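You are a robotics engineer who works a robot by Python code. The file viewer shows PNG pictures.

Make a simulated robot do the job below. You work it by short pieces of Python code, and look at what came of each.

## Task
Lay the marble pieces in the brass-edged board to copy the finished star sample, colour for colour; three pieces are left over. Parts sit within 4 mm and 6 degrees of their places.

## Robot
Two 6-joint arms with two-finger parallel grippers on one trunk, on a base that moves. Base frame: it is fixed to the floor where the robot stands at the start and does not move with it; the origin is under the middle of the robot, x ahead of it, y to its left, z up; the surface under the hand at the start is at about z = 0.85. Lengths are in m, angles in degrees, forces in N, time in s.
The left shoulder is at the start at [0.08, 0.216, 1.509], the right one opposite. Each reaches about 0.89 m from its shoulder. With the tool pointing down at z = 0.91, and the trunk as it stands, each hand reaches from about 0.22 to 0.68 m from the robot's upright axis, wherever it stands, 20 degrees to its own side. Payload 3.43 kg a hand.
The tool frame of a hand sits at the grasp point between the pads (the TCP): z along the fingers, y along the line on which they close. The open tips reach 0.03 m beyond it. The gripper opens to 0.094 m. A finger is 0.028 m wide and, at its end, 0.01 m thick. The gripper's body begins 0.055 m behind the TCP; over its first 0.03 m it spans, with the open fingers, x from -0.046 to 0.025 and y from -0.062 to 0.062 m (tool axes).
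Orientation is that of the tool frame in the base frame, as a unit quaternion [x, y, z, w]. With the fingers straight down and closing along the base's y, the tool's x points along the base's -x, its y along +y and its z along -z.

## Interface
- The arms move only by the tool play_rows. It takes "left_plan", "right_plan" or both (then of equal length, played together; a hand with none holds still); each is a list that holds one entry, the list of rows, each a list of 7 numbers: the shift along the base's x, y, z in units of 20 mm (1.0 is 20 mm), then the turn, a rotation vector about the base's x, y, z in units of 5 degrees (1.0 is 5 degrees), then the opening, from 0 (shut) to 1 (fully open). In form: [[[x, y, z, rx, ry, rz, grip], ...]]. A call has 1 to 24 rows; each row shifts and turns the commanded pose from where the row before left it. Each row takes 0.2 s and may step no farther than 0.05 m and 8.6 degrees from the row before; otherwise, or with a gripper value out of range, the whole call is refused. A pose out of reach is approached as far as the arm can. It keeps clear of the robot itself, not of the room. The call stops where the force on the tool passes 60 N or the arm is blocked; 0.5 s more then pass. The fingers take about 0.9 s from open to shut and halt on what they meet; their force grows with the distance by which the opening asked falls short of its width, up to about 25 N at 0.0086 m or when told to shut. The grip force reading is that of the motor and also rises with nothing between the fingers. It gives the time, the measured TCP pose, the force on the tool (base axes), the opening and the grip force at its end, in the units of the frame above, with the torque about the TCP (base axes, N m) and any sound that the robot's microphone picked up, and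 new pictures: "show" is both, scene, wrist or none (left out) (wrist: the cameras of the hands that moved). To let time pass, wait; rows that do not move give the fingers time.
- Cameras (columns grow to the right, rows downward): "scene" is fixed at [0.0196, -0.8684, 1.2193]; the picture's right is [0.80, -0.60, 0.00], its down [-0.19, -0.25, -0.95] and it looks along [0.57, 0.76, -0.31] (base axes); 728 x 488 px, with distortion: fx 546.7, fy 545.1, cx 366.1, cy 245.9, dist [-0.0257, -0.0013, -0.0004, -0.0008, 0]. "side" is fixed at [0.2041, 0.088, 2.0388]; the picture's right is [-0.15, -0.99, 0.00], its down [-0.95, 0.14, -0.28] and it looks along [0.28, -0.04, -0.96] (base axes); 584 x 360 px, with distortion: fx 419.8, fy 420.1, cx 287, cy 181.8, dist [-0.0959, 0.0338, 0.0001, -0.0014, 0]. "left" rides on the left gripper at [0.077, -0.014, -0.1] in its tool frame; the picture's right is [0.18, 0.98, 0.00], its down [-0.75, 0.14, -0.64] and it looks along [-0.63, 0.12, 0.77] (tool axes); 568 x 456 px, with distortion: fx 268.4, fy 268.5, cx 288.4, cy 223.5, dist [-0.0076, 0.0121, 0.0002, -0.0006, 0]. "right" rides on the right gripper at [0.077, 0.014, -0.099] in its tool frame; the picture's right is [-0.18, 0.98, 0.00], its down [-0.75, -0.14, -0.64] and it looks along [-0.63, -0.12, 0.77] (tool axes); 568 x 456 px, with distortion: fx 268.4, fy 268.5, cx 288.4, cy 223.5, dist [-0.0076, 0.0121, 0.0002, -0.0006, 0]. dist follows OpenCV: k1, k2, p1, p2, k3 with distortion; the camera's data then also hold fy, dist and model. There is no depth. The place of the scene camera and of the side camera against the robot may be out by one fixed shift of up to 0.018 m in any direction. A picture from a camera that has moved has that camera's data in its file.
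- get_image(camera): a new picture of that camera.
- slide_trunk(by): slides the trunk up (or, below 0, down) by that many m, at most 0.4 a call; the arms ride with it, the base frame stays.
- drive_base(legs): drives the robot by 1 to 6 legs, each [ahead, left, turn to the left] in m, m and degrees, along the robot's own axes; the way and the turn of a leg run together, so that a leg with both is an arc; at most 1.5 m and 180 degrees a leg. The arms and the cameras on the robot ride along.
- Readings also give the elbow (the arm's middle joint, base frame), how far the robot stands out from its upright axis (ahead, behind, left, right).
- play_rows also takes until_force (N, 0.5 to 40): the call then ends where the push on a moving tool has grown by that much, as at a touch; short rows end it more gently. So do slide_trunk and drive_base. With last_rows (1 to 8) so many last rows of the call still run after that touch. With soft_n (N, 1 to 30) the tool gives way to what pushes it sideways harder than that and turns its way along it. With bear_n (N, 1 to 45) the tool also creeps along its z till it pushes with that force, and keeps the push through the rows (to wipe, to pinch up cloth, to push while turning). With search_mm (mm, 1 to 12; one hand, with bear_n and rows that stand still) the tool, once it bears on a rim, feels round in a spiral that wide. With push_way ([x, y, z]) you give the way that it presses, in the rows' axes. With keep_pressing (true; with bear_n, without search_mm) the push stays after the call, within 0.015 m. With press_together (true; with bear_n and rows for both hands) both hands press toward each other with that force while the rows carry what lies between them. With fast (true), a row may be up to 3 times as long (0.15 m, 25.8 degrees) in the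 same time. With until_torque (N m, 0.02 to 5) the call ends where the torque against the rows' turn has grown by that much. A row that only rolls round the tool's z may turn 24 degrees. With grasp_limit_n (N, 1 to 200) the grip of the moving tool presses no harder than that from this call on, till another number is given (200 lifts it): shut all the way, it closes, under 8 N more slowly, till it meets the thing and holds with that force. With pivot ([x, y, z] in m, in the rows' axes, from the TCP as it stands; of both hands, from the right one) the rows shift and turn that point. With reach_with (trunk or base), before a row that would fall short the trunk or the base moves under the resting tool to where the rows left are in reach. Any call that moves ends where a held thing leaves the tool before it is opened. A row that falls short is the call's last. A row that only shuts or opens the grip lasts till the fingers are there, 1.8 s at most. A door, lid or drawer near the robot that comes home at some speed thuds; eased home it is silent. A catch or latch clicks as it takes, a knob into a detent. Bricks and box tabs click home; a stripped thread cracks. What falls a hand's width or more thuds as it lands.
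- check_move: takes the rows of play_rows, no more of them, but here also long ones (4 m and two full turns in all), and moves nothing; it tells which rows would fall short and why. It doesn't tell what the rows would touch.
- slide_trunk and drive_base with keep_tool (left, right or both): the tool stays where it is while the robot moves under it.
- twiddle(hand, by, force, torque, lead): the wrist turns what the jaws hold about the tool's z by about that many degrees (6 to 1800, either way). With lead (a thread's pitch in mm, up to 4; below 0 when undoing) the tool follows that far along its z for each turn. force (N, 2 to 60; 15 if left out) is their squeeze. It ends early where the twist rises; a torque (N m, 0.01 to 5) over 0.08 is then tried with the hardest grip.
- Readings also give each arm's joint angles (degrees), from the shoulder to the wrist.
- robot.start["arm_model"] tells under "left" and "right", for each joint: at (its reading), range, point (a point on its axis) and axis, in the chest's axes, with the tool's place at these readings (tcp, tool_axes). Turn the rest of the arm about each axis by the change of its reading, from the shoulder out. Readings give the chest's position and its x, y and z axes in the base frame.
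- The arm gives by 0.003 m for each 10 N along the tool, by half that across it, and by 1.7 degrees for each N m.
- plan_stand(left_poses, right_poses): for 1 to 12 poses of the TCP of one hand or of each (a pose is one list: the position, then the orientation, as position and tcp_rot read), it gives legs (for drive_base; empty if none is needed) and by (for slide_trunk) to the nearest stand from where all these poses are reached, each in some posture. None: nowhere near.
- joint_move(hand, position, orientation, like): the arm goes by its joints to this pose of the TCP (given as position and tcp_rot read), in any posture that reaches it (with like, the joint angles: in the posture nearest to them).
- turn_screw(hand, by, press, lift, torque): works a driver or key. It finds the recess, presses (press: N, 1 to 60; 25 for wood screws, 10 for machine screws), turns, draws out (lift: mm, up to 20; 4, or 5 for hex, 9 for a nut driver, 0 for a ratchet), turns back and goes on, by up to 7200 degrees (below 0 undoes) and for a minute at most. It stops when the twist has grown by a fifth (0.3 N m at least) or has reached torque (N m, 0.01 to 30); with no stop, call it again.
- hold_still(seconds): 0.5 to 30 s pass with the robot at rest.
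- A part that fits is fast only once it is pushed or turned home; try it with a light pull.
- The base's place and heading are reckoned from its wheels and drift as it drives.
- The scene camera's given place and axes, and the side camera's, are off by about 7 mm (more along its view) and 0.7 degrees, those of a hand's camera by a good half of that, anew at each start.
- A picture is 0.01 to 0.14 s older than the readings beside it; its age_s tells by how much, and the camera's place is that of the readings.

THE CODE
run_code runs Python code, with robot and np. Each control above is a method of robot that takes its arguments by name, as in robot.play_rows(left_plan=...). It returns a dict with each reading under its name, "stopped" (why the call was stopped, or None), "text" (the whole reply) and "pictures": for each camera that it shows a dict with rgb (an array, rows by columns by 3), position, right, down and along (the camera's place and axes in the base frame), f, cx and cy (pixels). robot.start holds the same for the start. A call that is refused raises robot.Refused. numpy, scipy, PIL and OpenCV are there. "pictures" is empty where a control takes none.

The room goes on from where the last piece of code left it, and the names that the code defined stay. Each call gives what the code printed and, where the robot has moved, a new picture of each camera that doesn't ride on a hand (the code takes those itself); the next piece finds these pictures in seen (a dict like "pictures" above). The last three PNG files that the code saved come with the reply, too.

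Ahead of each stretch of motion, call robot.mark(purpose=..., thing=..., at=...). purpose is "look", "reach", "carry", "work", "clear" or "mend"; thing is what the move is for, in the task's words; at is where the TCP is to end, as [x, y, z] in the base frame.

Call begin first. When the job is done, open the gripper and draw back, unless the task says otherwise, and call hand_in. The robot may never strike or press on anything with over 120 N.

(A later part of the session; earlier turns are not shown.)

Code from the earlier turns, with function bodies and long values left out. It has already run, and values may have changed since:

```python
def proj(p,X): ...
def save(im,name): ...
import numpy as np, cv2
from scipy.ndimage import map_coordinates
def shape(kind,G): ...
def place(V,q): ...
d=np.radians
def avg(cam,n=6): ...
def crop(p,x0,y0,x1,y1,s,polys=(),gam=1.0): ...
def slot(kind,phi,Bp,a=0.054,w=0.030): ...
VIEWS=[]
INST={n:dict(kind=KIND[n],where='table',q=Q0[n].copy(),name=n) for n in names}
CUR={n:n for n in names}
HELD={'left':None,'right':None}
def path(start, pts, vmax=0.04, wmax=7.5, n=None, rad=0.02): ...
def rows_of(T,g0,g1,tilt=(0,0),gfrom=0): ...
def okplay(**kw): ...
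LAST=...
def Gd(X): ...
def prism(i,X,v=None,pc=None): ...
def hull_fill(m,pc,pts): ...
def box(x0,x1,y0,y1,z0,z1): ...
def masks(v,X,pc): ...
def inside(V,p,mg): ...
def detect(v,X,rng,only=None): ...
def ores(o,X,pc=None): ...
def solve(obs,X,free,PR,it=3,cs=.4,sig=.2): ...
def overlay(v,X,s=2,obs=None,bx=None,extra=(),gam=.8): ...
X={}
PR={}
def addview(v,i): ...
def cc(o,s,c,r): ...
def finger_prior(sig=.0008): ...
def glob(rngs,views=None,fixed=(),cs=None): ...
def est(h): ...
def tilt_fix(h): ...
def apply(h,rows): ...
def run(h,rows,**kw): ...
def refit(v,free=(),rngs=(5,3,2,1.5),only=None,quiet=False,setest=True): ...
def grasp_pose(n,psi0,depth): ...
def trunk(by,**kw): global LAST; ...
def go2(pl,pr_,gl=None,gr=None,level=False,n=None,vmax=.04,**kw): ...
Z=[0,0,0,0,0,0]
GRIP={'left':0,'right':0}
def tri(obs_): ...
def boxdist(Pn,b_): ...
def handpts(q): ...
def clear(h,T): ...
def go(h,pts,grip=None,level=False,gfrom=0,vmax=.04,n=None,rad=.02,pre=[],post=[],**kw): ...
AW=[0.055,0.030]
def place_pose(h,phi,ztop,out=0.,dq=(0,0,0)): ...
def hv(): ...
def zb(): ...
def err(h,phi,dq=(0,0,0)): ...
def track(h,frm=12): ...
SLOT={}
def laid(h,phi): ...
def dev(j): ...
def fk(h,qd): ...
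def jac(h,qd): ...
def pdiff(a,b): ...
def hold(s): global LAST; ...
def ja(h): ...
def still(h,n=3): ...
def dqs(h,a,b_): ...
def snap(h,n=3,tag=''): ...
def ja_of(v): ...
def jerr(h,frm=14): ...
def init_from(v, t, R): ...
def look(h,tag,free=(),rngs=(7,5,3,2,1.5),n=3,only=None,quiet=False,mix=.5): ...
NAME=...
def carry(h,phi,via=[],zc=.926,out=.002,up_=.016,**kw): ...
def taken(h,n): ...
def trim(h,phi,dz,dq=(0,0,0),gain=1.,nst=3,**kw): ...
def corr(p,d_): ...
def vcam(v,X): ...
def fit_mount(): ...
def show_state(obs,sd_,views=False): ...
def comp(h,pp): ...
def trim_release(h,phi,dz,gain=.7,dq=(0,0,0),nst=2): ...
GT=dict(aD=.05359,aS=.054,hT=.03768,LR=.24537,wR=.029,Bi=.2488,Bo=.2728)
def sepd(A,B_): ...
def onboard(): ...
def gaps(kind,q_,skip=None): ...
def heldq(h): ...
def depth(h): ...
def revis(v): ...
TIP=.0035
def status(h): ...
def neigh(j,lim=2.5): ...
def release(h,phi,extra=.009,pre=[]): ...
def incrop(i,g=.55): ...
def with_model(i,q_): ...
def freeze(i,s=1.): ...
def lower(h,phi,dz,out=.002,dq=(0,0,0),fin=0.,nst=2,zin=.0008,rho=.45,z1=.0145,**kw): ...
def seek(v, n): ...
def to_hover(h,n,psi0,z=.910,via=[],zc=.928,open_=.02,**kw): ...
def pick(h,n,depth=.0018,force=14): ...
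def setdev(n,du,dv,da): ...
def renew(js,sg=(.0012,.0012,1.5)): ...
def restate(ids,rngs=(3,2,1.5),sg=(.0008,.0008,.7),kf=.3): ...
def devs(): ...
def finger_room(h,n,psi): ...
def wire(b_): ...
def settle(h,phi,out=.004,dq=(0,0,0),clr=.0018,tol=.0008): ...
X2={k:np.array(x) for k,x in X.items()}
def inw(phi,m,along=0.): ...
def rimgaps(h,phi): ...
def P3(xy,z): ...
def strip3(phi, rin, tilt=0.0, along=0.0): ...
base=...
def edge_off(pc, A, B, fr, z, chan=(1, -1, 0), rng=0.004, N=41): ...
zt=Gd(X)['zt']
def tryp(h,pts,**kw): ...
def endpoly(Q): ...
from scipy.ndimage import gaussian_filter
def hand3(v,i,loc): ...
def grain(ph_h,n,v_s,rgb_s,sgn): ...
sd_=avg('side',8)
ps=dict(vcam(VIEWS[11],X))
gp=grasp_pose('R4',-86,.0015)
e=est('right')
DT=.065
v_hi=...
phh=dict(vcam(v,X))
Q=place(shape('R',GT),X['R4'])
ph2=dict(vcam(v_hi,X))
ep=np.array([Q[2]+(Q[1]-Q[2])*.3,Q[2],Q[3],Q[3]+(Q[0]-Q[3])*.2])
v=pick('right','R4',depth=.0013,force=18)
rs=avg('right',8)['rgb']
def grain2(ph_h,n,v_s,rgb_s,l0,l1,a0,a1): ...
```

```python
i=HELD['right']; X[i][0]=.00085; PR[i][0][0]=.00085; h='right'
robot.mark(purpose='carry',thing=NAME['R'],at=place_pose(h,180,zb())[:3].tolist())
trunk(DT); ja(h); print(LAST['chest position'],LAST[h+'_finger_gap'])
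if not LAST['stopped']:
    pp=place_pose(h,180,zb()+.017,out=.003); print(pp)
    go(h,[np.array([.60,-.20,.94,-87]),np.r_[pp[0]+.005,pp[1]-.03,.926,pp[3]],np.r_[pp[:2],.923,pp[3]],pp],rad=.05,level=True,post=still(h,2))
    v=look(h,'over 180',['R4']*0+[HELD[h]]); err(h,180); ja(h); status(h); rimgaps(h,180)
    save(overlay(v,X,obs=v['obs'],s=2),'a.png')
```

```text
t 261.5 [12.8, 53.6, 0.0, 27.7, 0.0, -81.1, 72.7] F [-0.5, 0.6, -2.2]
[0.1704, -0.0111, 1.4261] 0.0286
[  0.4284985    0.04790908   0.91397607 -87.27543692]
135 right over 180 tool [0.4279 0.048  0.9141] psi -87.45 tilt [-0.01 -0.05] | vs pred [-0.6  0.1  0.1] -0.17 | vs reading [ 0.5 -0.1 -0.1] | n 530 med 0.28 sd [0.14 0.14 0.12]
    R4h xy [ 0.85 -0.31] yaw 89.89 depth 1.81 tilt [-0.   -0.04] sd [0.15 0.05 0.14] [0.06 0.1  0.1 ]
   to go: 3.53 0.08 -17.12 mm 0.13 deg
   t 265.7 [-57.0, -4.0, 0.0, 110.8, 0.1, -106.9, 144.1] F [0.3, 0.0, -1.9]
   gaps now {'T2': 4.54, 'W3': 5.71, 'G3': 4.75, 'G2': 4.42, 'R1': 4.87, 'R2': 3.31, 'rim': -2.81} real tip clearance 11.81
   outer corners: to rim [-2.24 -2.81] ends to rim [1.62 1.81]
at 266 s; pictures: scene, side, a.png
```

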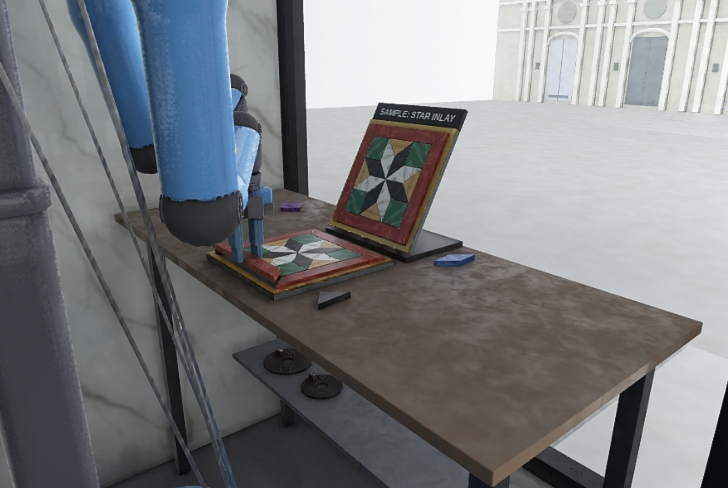

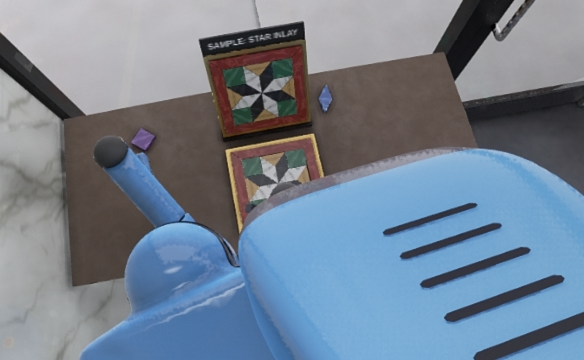

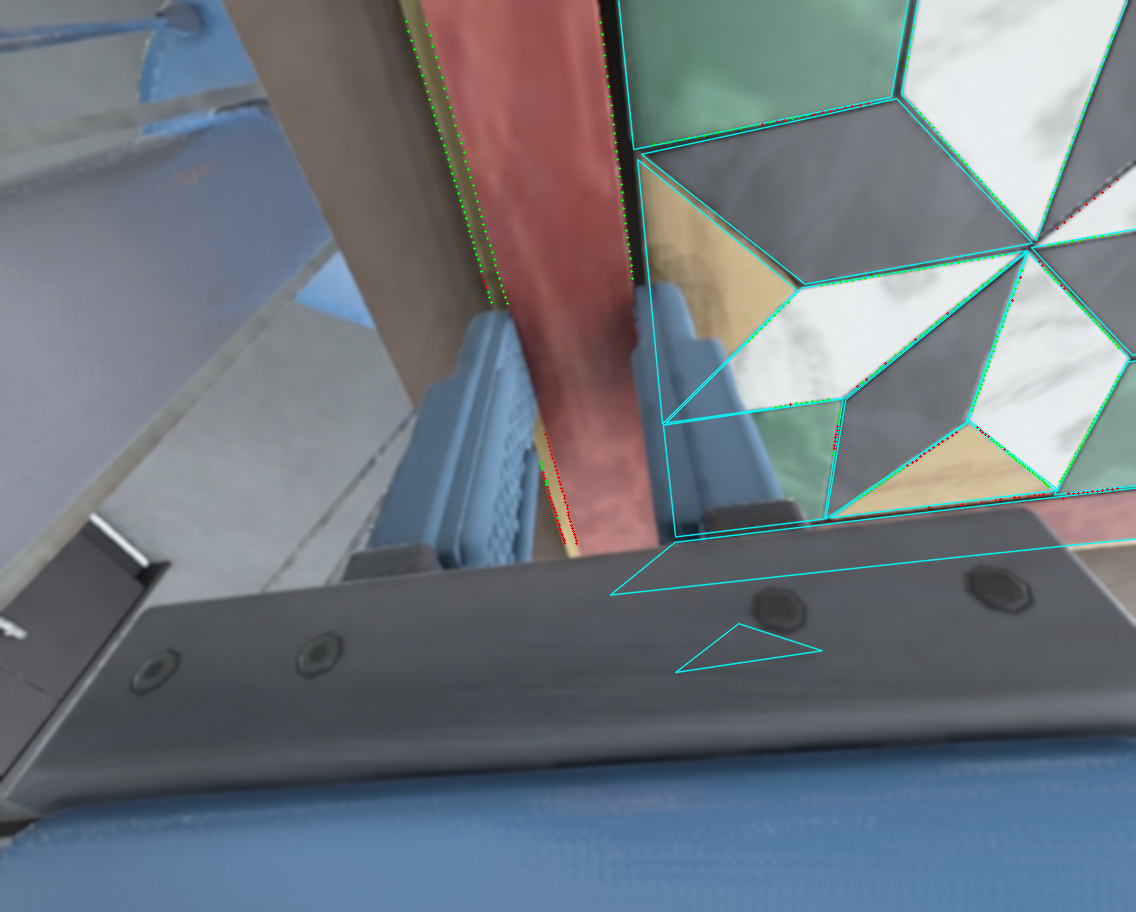

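```python
sc=avg('scene',8); pc=dict(vcam(VIEWS[10],X)); pc['rgb']=sc['rgb']
Hs=hand3(v,'R4h',shape('R',GT))
others=[(P3(place(shape(INST[j]['kind'],GT),X[j]),zb()),(0,255,0)) for j in onboard() if j[0] in 'R']
save(np.vstack([crop(pc,200,240,305,305,12,[],gam=.7),crop(pc,200,240,305,305,12,base[:1]+others+[(Hs,(255,255,0)),(Hs-[0,0,.0114],(255,0,255))],gam=.7)]),'b.png')
```

```text
at 266 s; pictures: b.png
```

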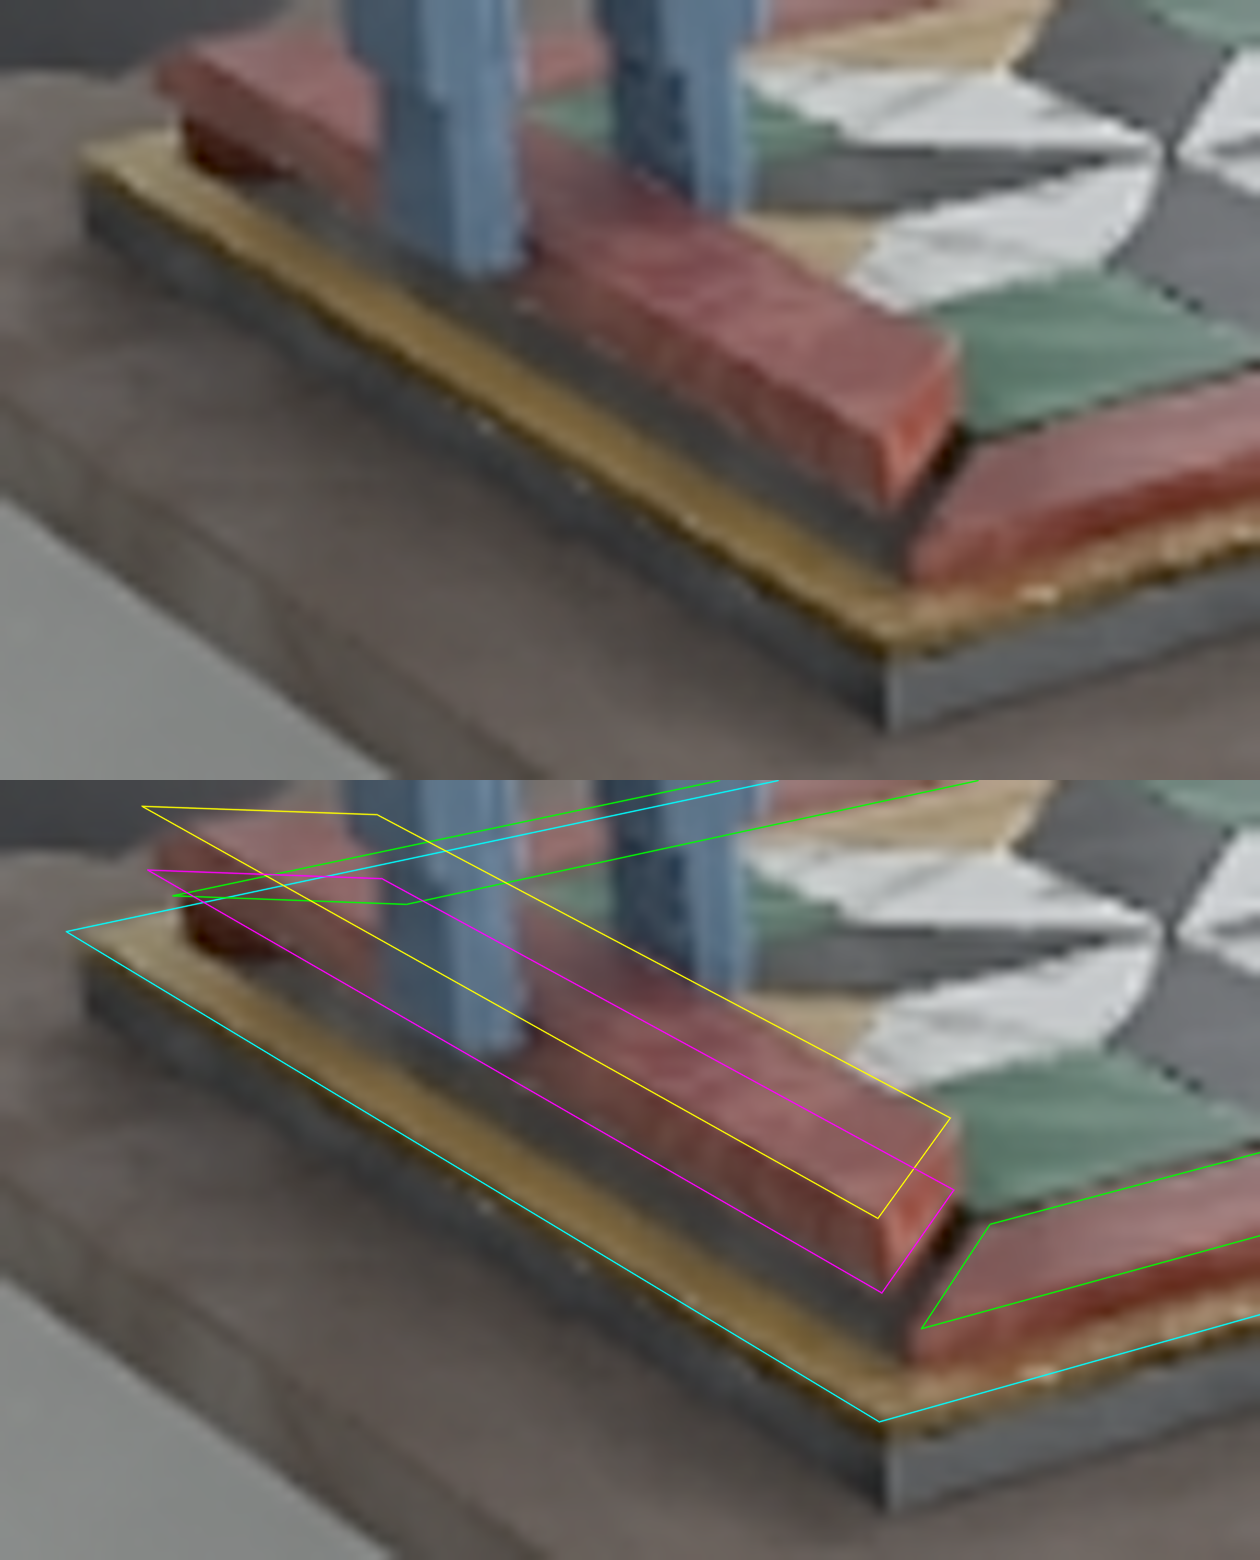

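```python
j=CUR['R1']; X[j]=slot('R',270,X['B'],*AW)+inw(270,-.001,-.0013); print(dev(j))
e=lower(h,180,depth(h)+TIP+.0015,out=.0028,dq=inw(180,.0006,0)+[0,0,d(-.03)],until_force=6); status(h); rimgaps(h,180); print(LAST['stopped'])
v=VIEWS[-1]; save(overlay(v,X,obs=v['obs'],s=2),'a.png')
```

```text
(np.float64(-1.3000000000000036), np.float64(-1.0000000000000033), np.float64(0.0))
   comp [-0.27  0.02  0.06  0.  ]
136 right down 180 tool [0.4328 0.0483 0.9033] psi -87.33 tilt [-0.19 -0.03] | vs pred [ 1.   0.2 -0.5] 0.02 | vs reading [-0.7  2.8  0.6] | n 528 med 0.31 sd [0.12 0.12 0.09]
    R4h xy [ 0.85 -0.34] yaw 89.90 depth 1.73 tilt [ 0.   -0.08] sd [0.15 0.05 0.14] [0.06 0.1  0.1 ]
   to go: -0.71 -0.23 -6.24 mm -0.03 deg
   cmd dq [ 0.54  0.12 -1.98 -0.    1.86 -0.66] excess [ 0.23  0.15 -0.26  0.16  0.02 -0.2 ]
   t 267.5 [-56.1, -3.7, 0.0, 108.5, 0.3, -105.0, 143.2] F [-1.2, 1.1, -1.9]
   gaps now {'T2': -0.32, 'K1': 1.37, 'W3': 0.86, 'G3': -0.1, 'G2': -0.25, 'R1': 0.05, 'R2': 0.07, 'rim': 1.53} real tip clearance 1.01
   outer corners: to rim [2.24 2.24] ends to rim [1.53 1.9 ]
None
at 268 s; pictures: scene, side, a.png
```

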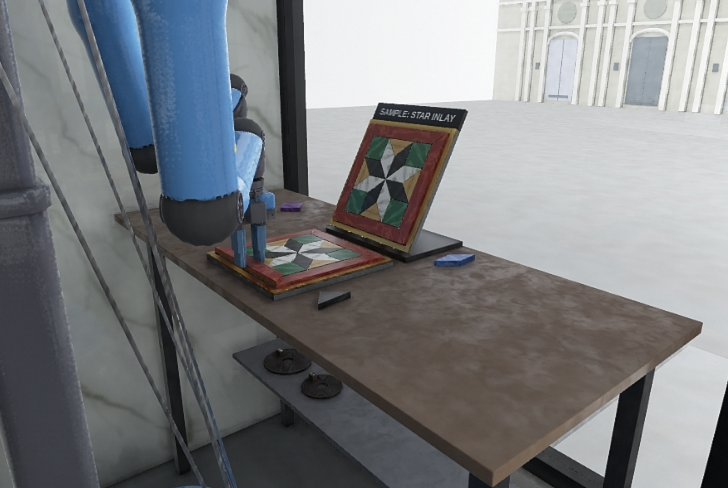

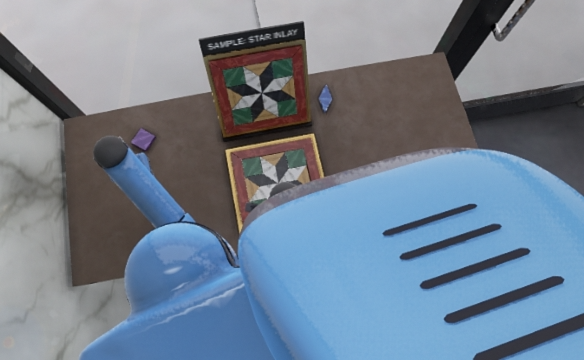

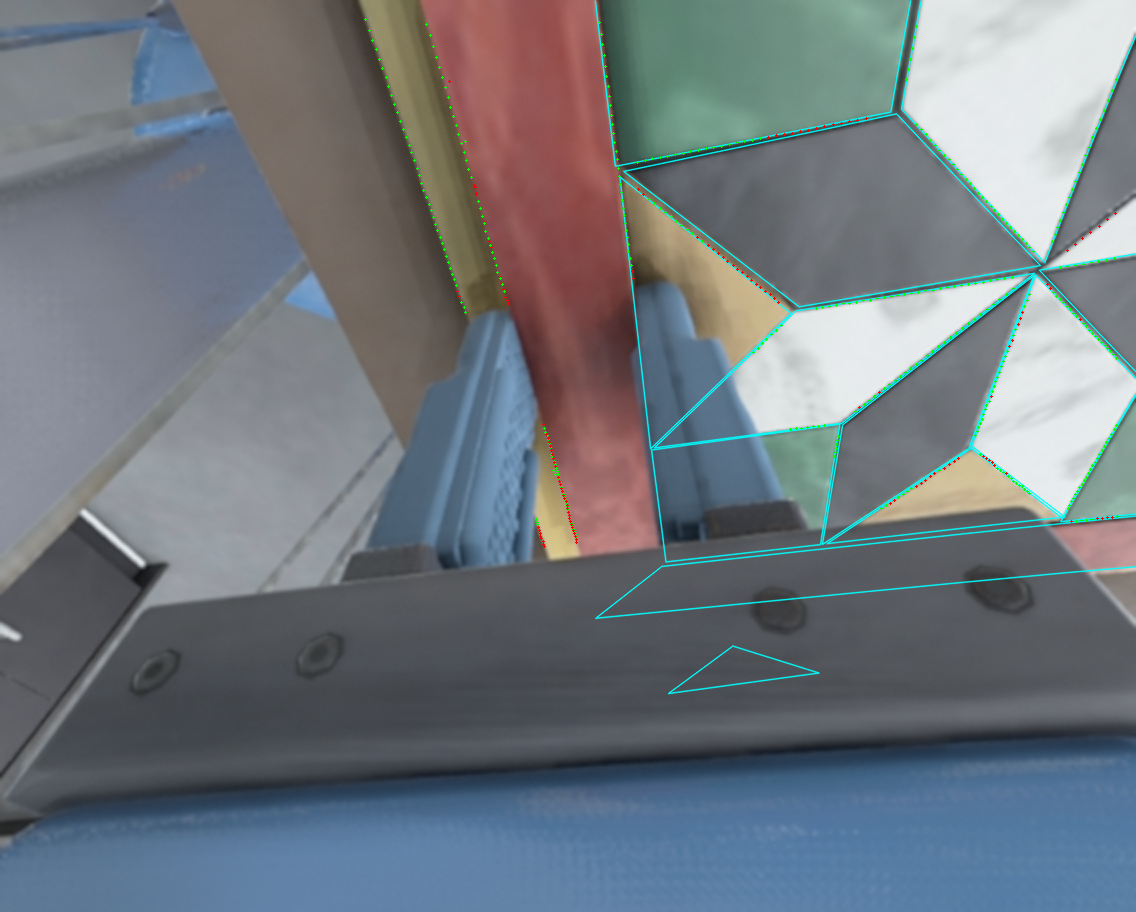

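```python
v=release(h,180); devs(); ja(h)
save(overlay(v,X,obs=v['obs'],s=2),'a.png')
sc=avg('scene',8); pc=dict(vcam(VIEWS[10],X)); pc['rgb']=sc['rgb']
others=[(P3(place(shape(INST[j]['kind'],GT),X[j]),zb()),(0,255,0)) for j in onboard() if j[0] in 'R']
save(np.vstack([crop(pc,200,240,305,305,12,[],gam=.7),crop(pc,200,240,305,305,12,base[:1]+others,gam=.7)]),'b.png')
```

```text
by hand [ 1.63  0.16 -0.01]
137 right let go R4b tool [0.4333 0.0481 0.9036] psi -87.31 tilt [-0.26  0.02] | vs pred [ 0.5 -0.2  0.2] 0.02 | vs reading [-0.5  2.6  0.6] | n 465 med 0.20 sd [0.15 0.15 0.11]
after [1.28 0.16 0.06]
W2@22 (-1.2,-0.5) 0.4°; K3@67 (-0.2,1.1) 0.2°; W1@112 (1.0,0.5) 0.4°; K1@157 (1.1,0.3) 0.6°; W3@202 (0.0,-0.1) -0.3°; K2@247 (0.1,0.1) -0.0°; W4@292 (-0.3,0.2) 0.3°; K4@337 (-0.7,0.6) 0.2°; G1@45 (-0.6,0.7) -0.2°; G2@135 (0.1,-0.1) -0.5°; G3@225 (0.3,0.7) 0.2°; G4@315 (-1.0,-0.7) 0.1°; T3@0 (-1.8,0.6) 0.3°; T4@90 (0.1,0.7) 0.9°; T2@180 (-0.1,0.0) -0.5°; T1@270 (0.9,1.1) 0.4°; R3@0 (-0.6,-0.4) -0.4°; R2@90 (0.3,-0.2) 0.0°; R4@180 (1.3,0.2) 0.1°; R1@270 (-1.3,-0.7) 0.5°
   t 268.5 [-56.1, -3.7, 0.0, 108.5, 0.3, -105.0, 143.3] F [-0.2, -0.3, -0.1]
at 269 s; pictures: scene, side, a.png, b.png
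```

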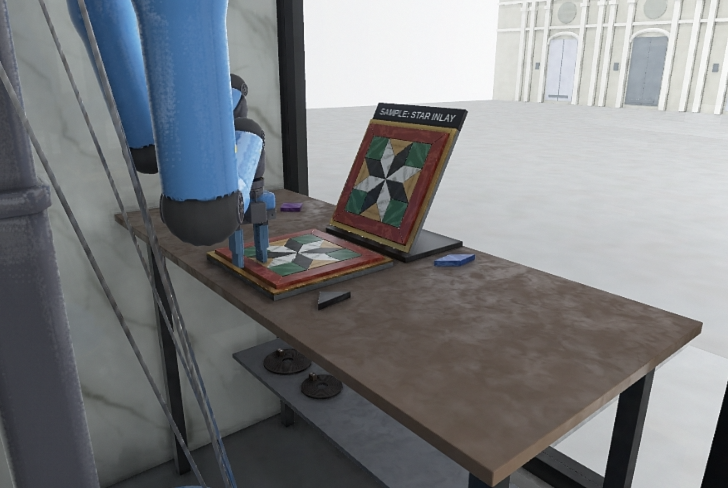

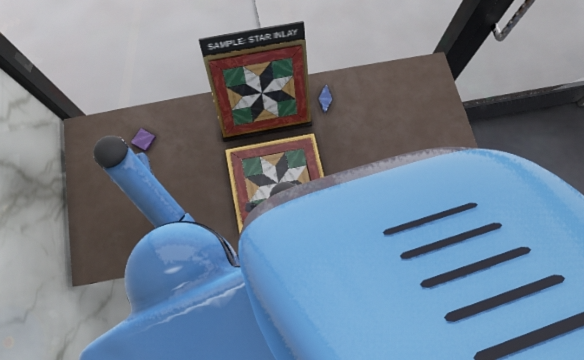

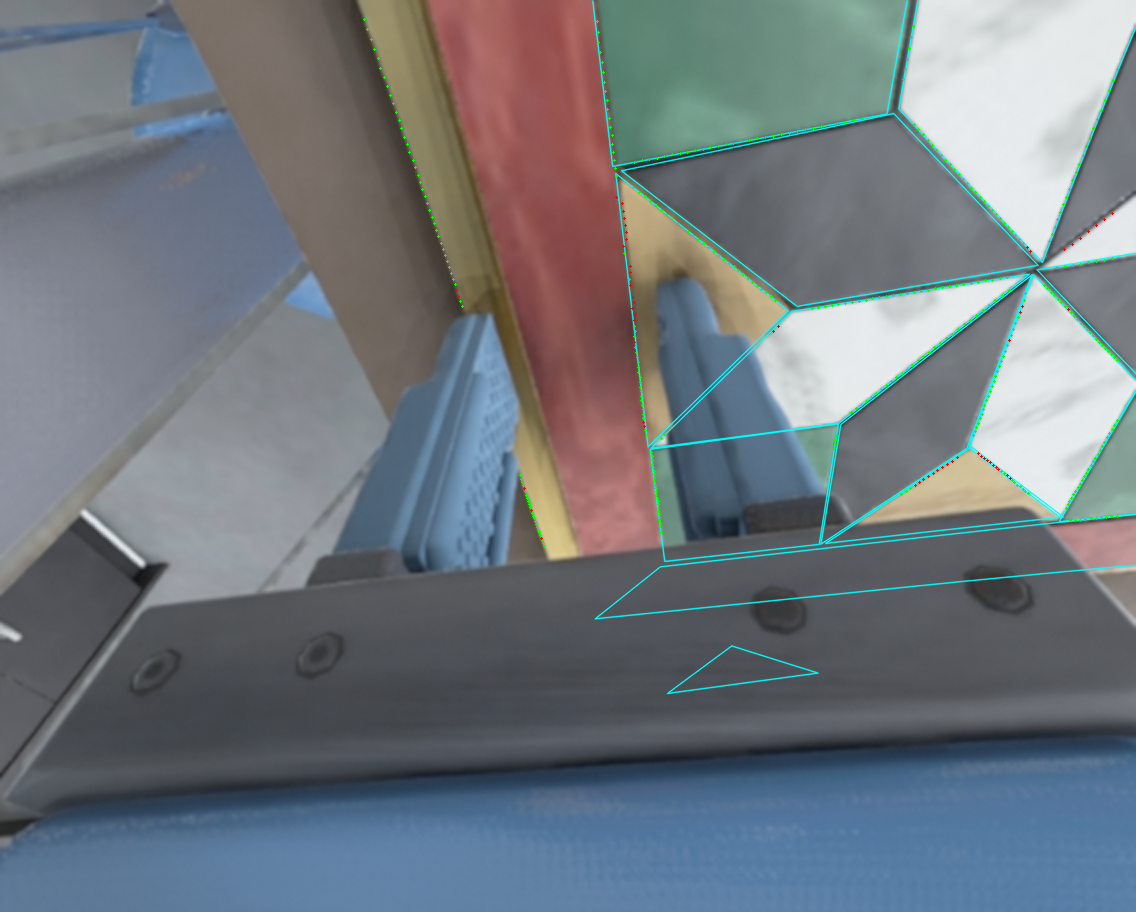

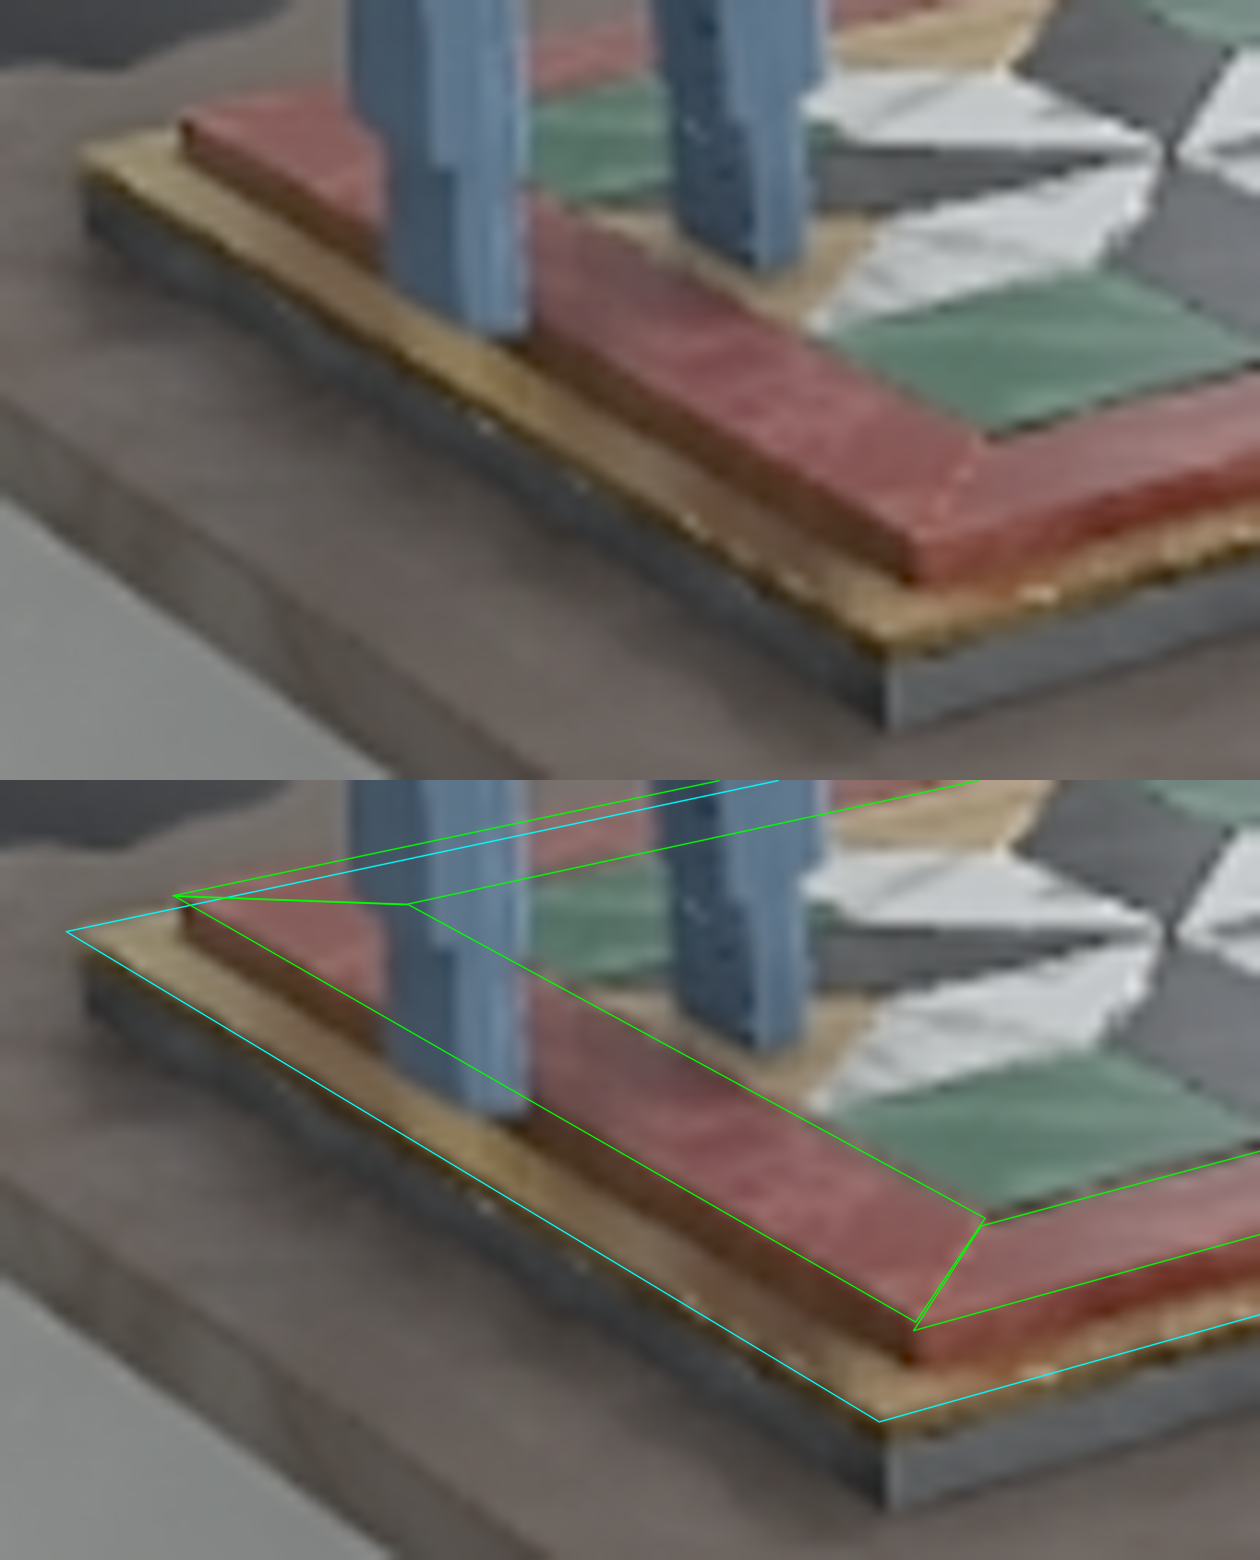

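```python
e=est('right'); P=np.array([.62,-.33,.972,-45])
robot.mark(purpose='clear',thing='finished marble star',at=P[:3].tolist())
T=path(e,[np.r_[e[:2],.928,e[3]],np.array([.53,-.10,.945,-75]),P],rad=.025); print(clear('right',T),len(T))
rr=rows_of(T,GRIP['right'],1.,gfrom=4); rl=[Z+[GRIP['left'] if k<4 else 1.] for k in range(len(rr))]
ck=robot.check_move(left_plan=[rl],right_plan=[rr]); print(ck['text'][:300])
if 'every row is in reach' in ck['text']:
    r=okplay(left_plan=[rl],right_plan=[rr]); apply('left',rl); apply('right',rr)
else: run('right',rr)
print(LAST['stopped'],LAST['left_position'],LAST['right_position'],LAST['left_finger_gap'],LAST['right_finger_gap'])
sc=avg('scene',10); pc=dict(vcam(VIEWS[10],X)); pc['rgb']=sc['rgb']
sd_=avg('side',10); ps=dict(vcam(VIEWS[11],X)); ps['rgb']=sd_['rgb']
nom=[(P3(place(shape(INST[j]['kind'],GT),slot(INST[j]['kind'],SLOT[j],X['B'],*AW)),zb()),(0,255,255)) for j in onboard()]
save(np.vstack([crop(pc,200,220,400,305,7,[],gam=.75),crop(pc,200,220,400,305,7,nom,gam=.75)]),'a.png')
save(crop(ps,180,10,350,240,5,[],gam=.85),'b.png')
save(crop(pc,195,95,485,320,5,[],gam=.8),'c.png')
```

```text
(np.float64(0.14197194425055534), np.float64(0.19129657071415623)) 15
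right hand would fall short: row 12 (row 12: joint 5 at its end (1 is at the shoulder); short by 0.01 m and 1.0 degrees; the last pose is in reach with the trunk moved by 0.05 m; with reach_with the robot looks for a place from which the rows are in reach)
Traceback (most recent call last):
  File "code110", line 8, in <module>
    else: run('right',rr)
          ~~~^^^^^^^^^^^^
  File "code16", line 16, in run
    r=okplay(**{h+'_plan':[rows]},**kw); apply(h,rows); return r
  File "code12", line 4, in okplay
    if 'short' in t: raise RuntimeError(t)
                     ^^^^^^^^^^^^^^^^^^^^^
RuntimeError: right hand would fall short: row 12 (row 12: joint 5 at its end (1 is at the shoulder); short by 0.01 m and 1.0 degrees; the last pose is in reach with the trunk moved by 0.05 m; with reach_with the robot looks for a place from which the rows are in reach)
at 269 s; pictures: scene, side
```

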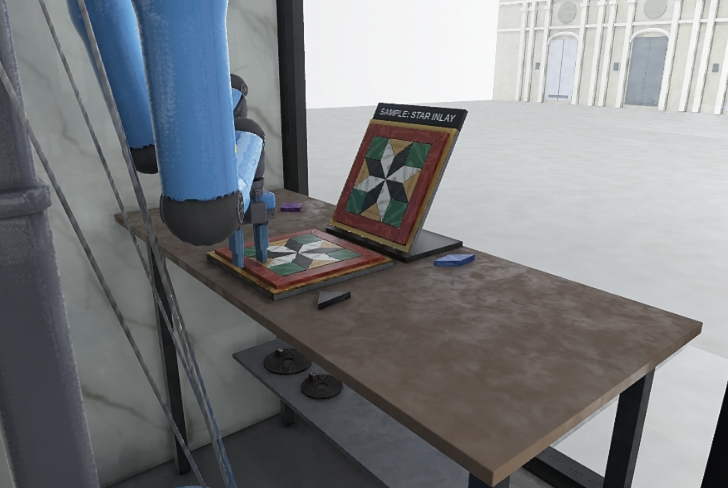

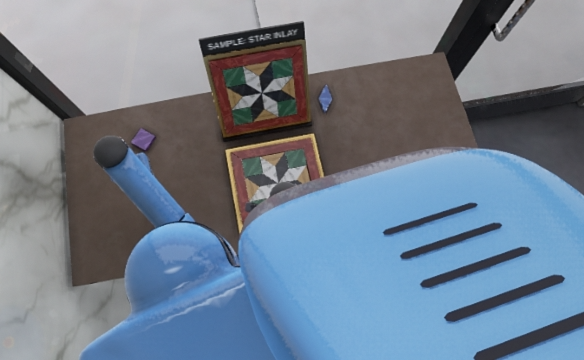

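```python
e=est('right'); P=np.array([.66,-.34,.975,-45])
robot.mark(purpose='clear',thing='finished marble star',at=P[:3].tolist())
T=path(e,[np.r_[e[:2],.928,e[3]],np.array([.57,-.11,.943,-75]),P],rad=.025); print(clear('right',T),len(T))
rr=rows_of(T,GRIP['right'],1.,gfrom=4); rl=[Z+[GRIP['left'] if k<4 else 1.] for k in range(len(rr))]
ck=robot.check_move(left_plan=[rl],right_plan=[rr]); print(ck['text'][:300])
if 'every row is in reach' in ck['text']:
    r=okplay(left_plan=[rl],right_plan=[rr]); apply('left',rl); apply('right',rr)
else: run('right',rr)
print(LAST['stopped'],LAST['left_position'],LAST['right_position'],LAST['left_finger_gap'],LAST['right_finger_gap'])
sc=avg('scene',10); pc=dict(vcam(VIEWS[10],X)); pc['rgb']=sc['rgb']
sd_=avg('side',10); ps=dict(vcam(VIEWS[11],X)); ps['rgb']=sd_['rgb']
nom=[(P3(place(shape(INST[j]['kind'],GT),slot(INST[j]['kind'],SLOT[j],X['B'],*AW)),zb()),(0,255,255)) for j in onboard()]
save(np.vstack([crop(pc,200,220,400,305,7,[],gam=.75),crop(pc,200,220,400,305,7,nom,gam=.75)]),'a.png')
save(crop(ps,180,10,350,240,5,[],gam=.85),'b.png')
save(crop(pc,195,95,485,320,5,[],gam=.8),'c.png')
```

```text
(np.float64(0.1093207540147155), np.float64(0.19129657071415623)) 16
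every row is in reach
None [0.5811, 0.4227, 0.9724] [0.6594, -0.3447, 0.9743] 0.0941 0.0934
at 272 s; pictures: scene, side, a.png, b.png, c.png
```

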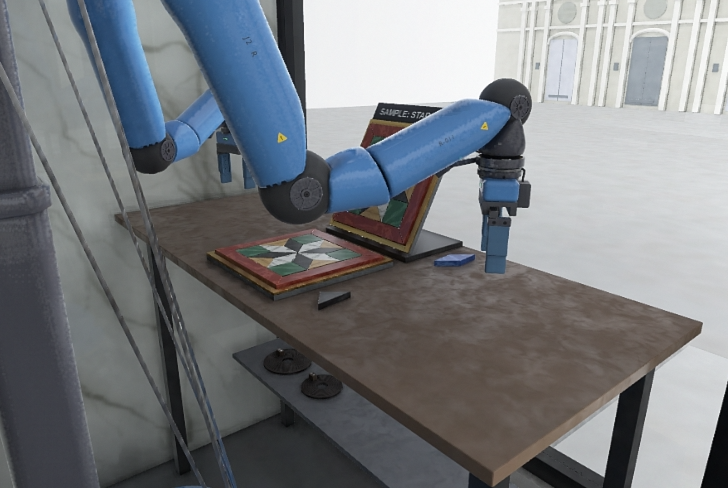

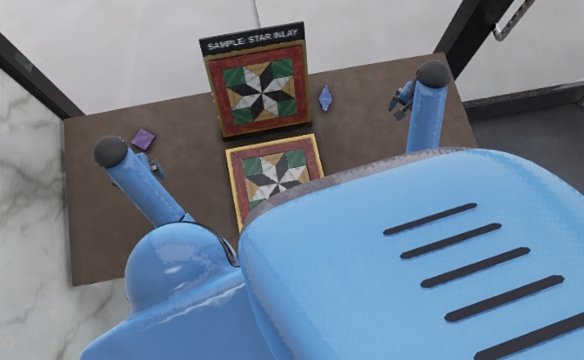

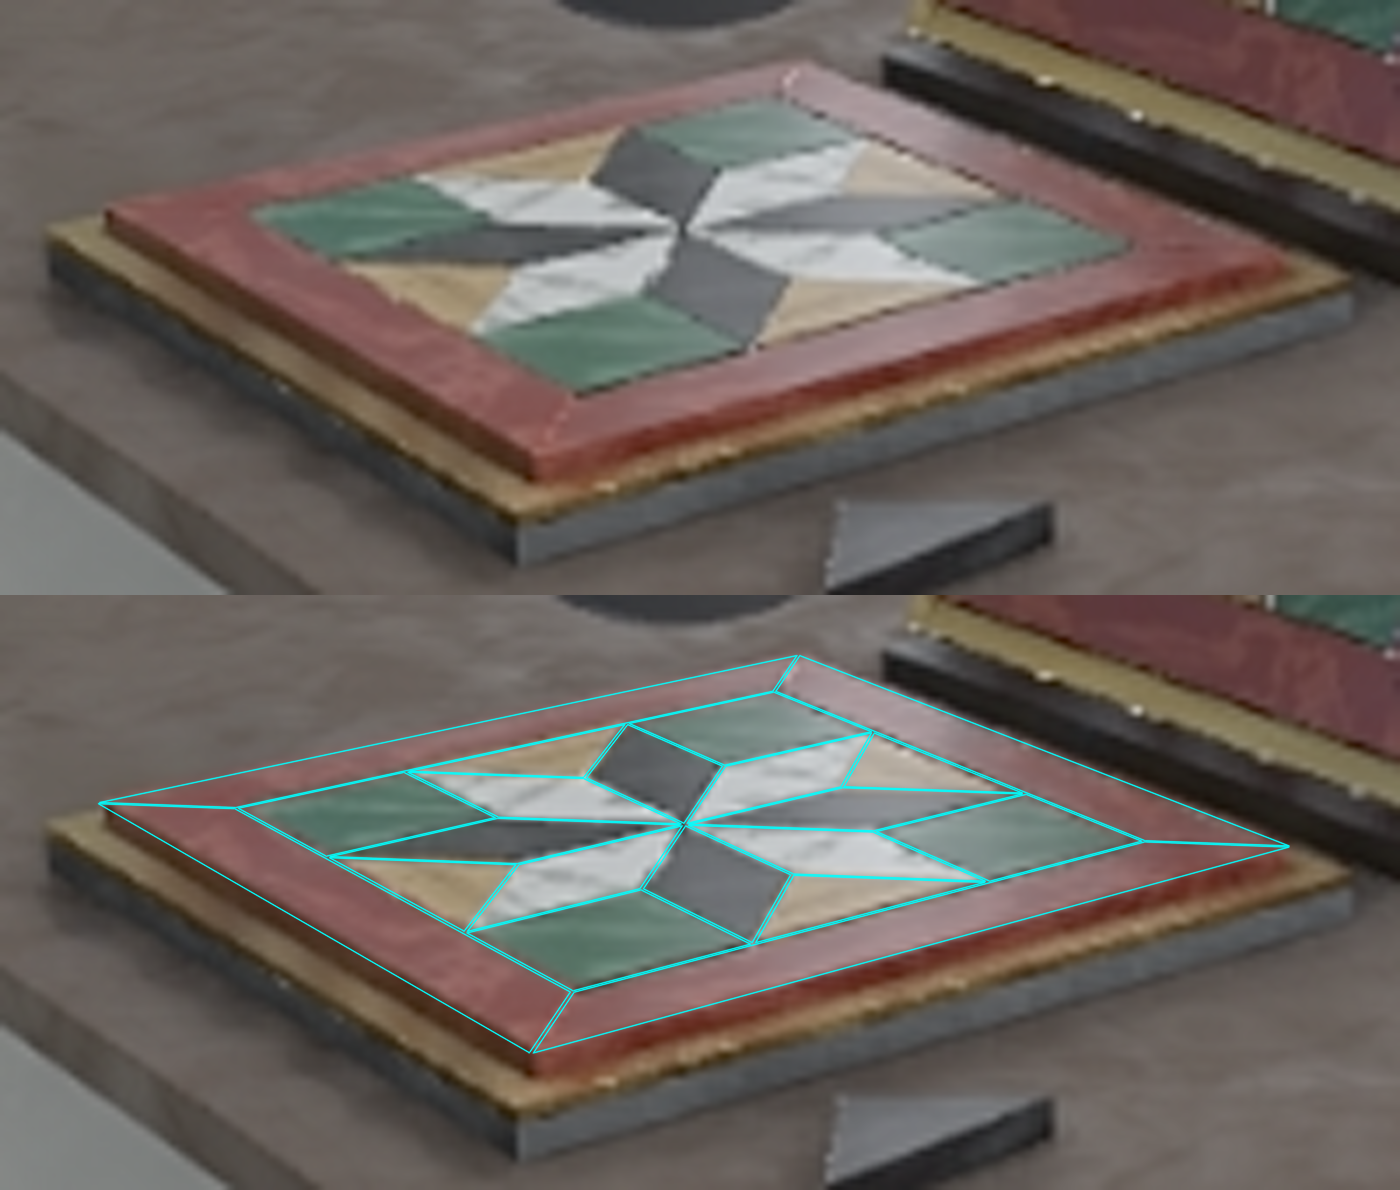

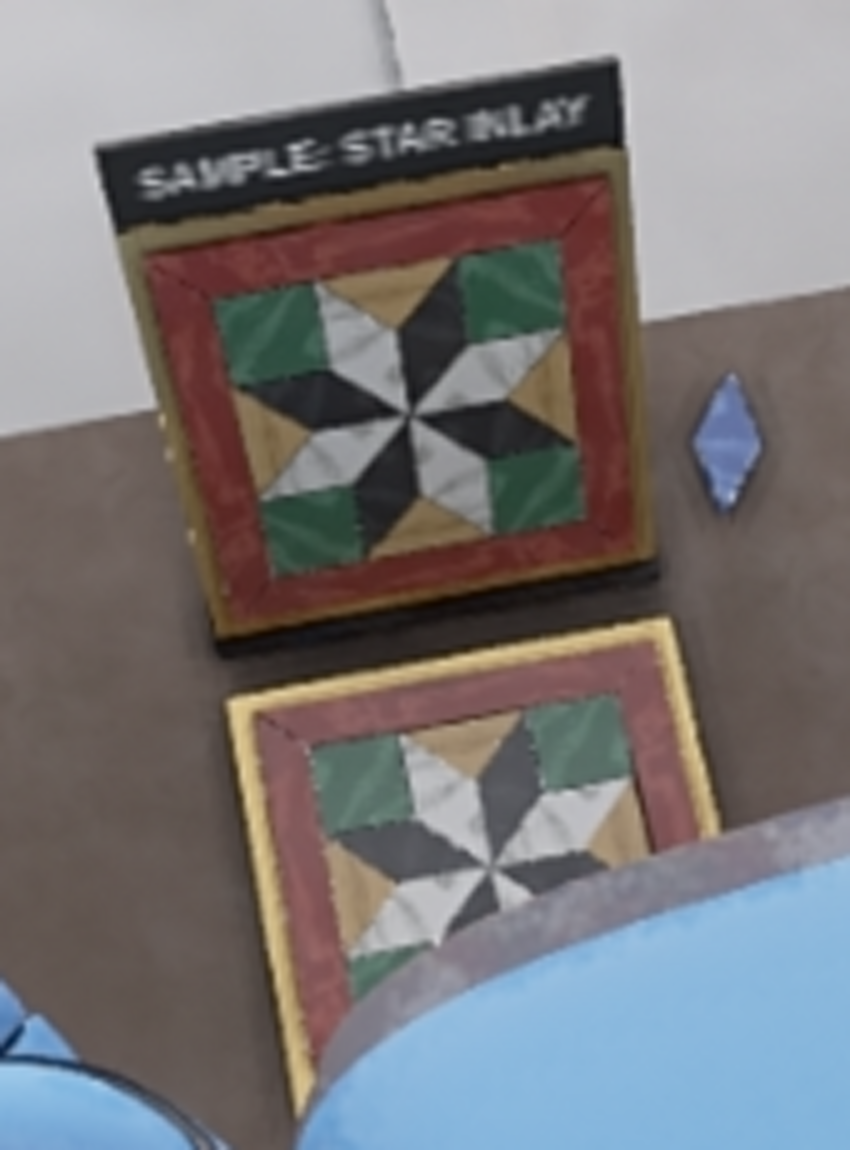

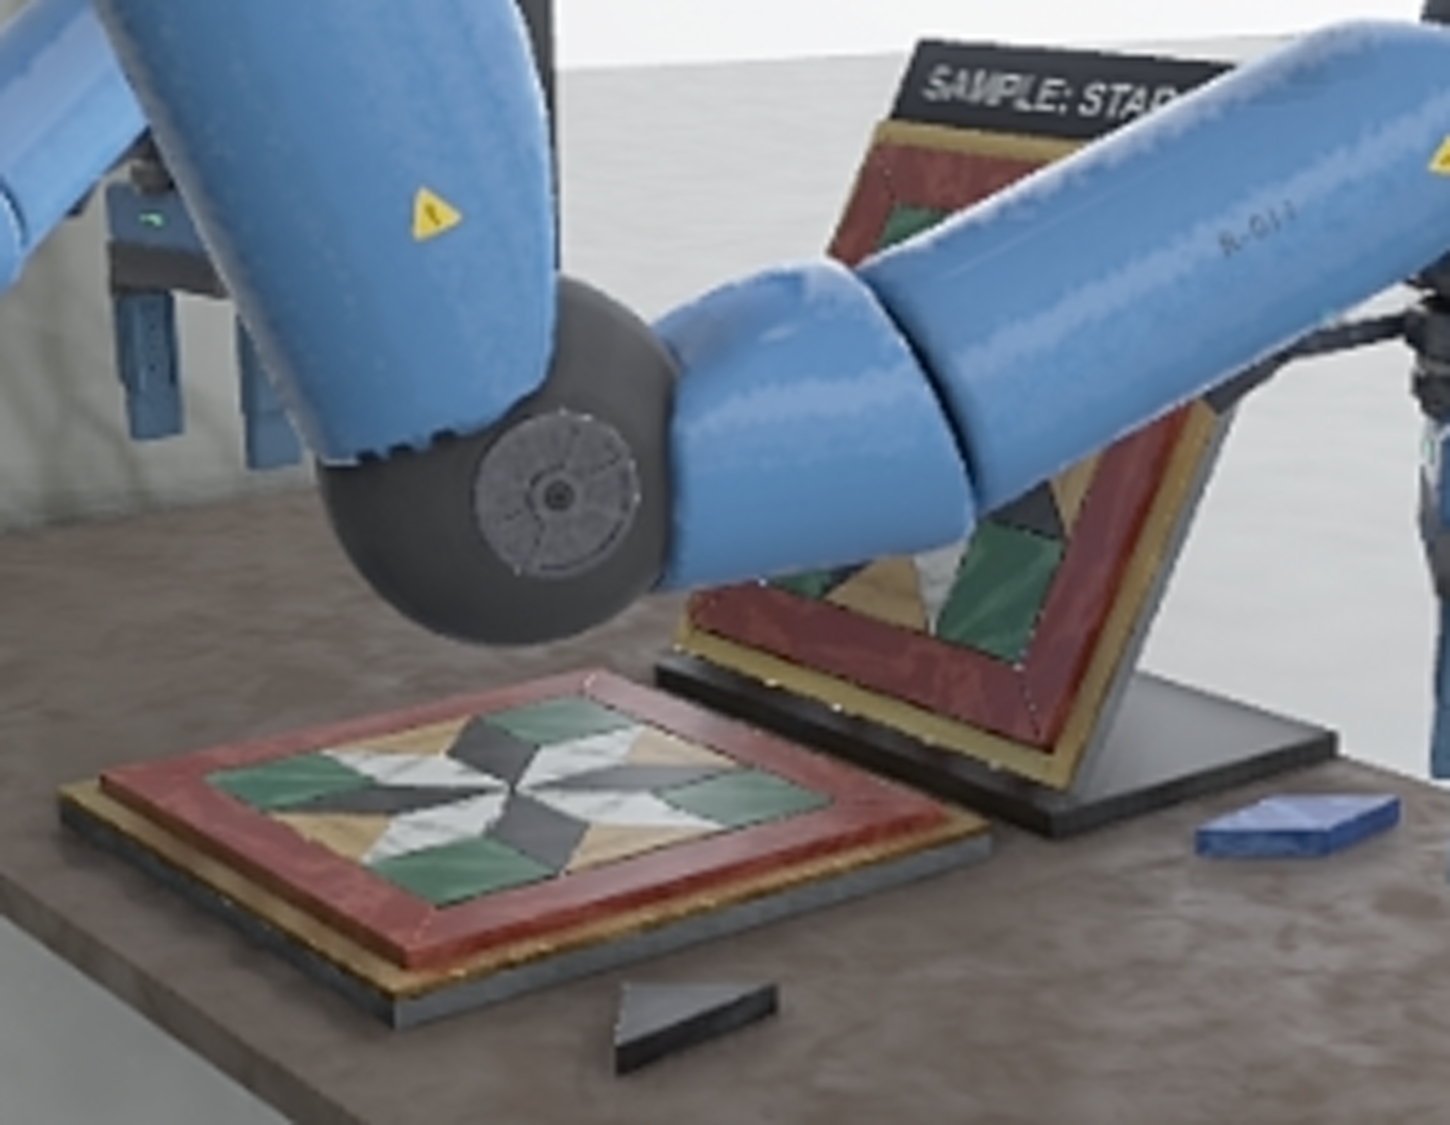

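Request:
hand_in()

```text
Handed in.
```

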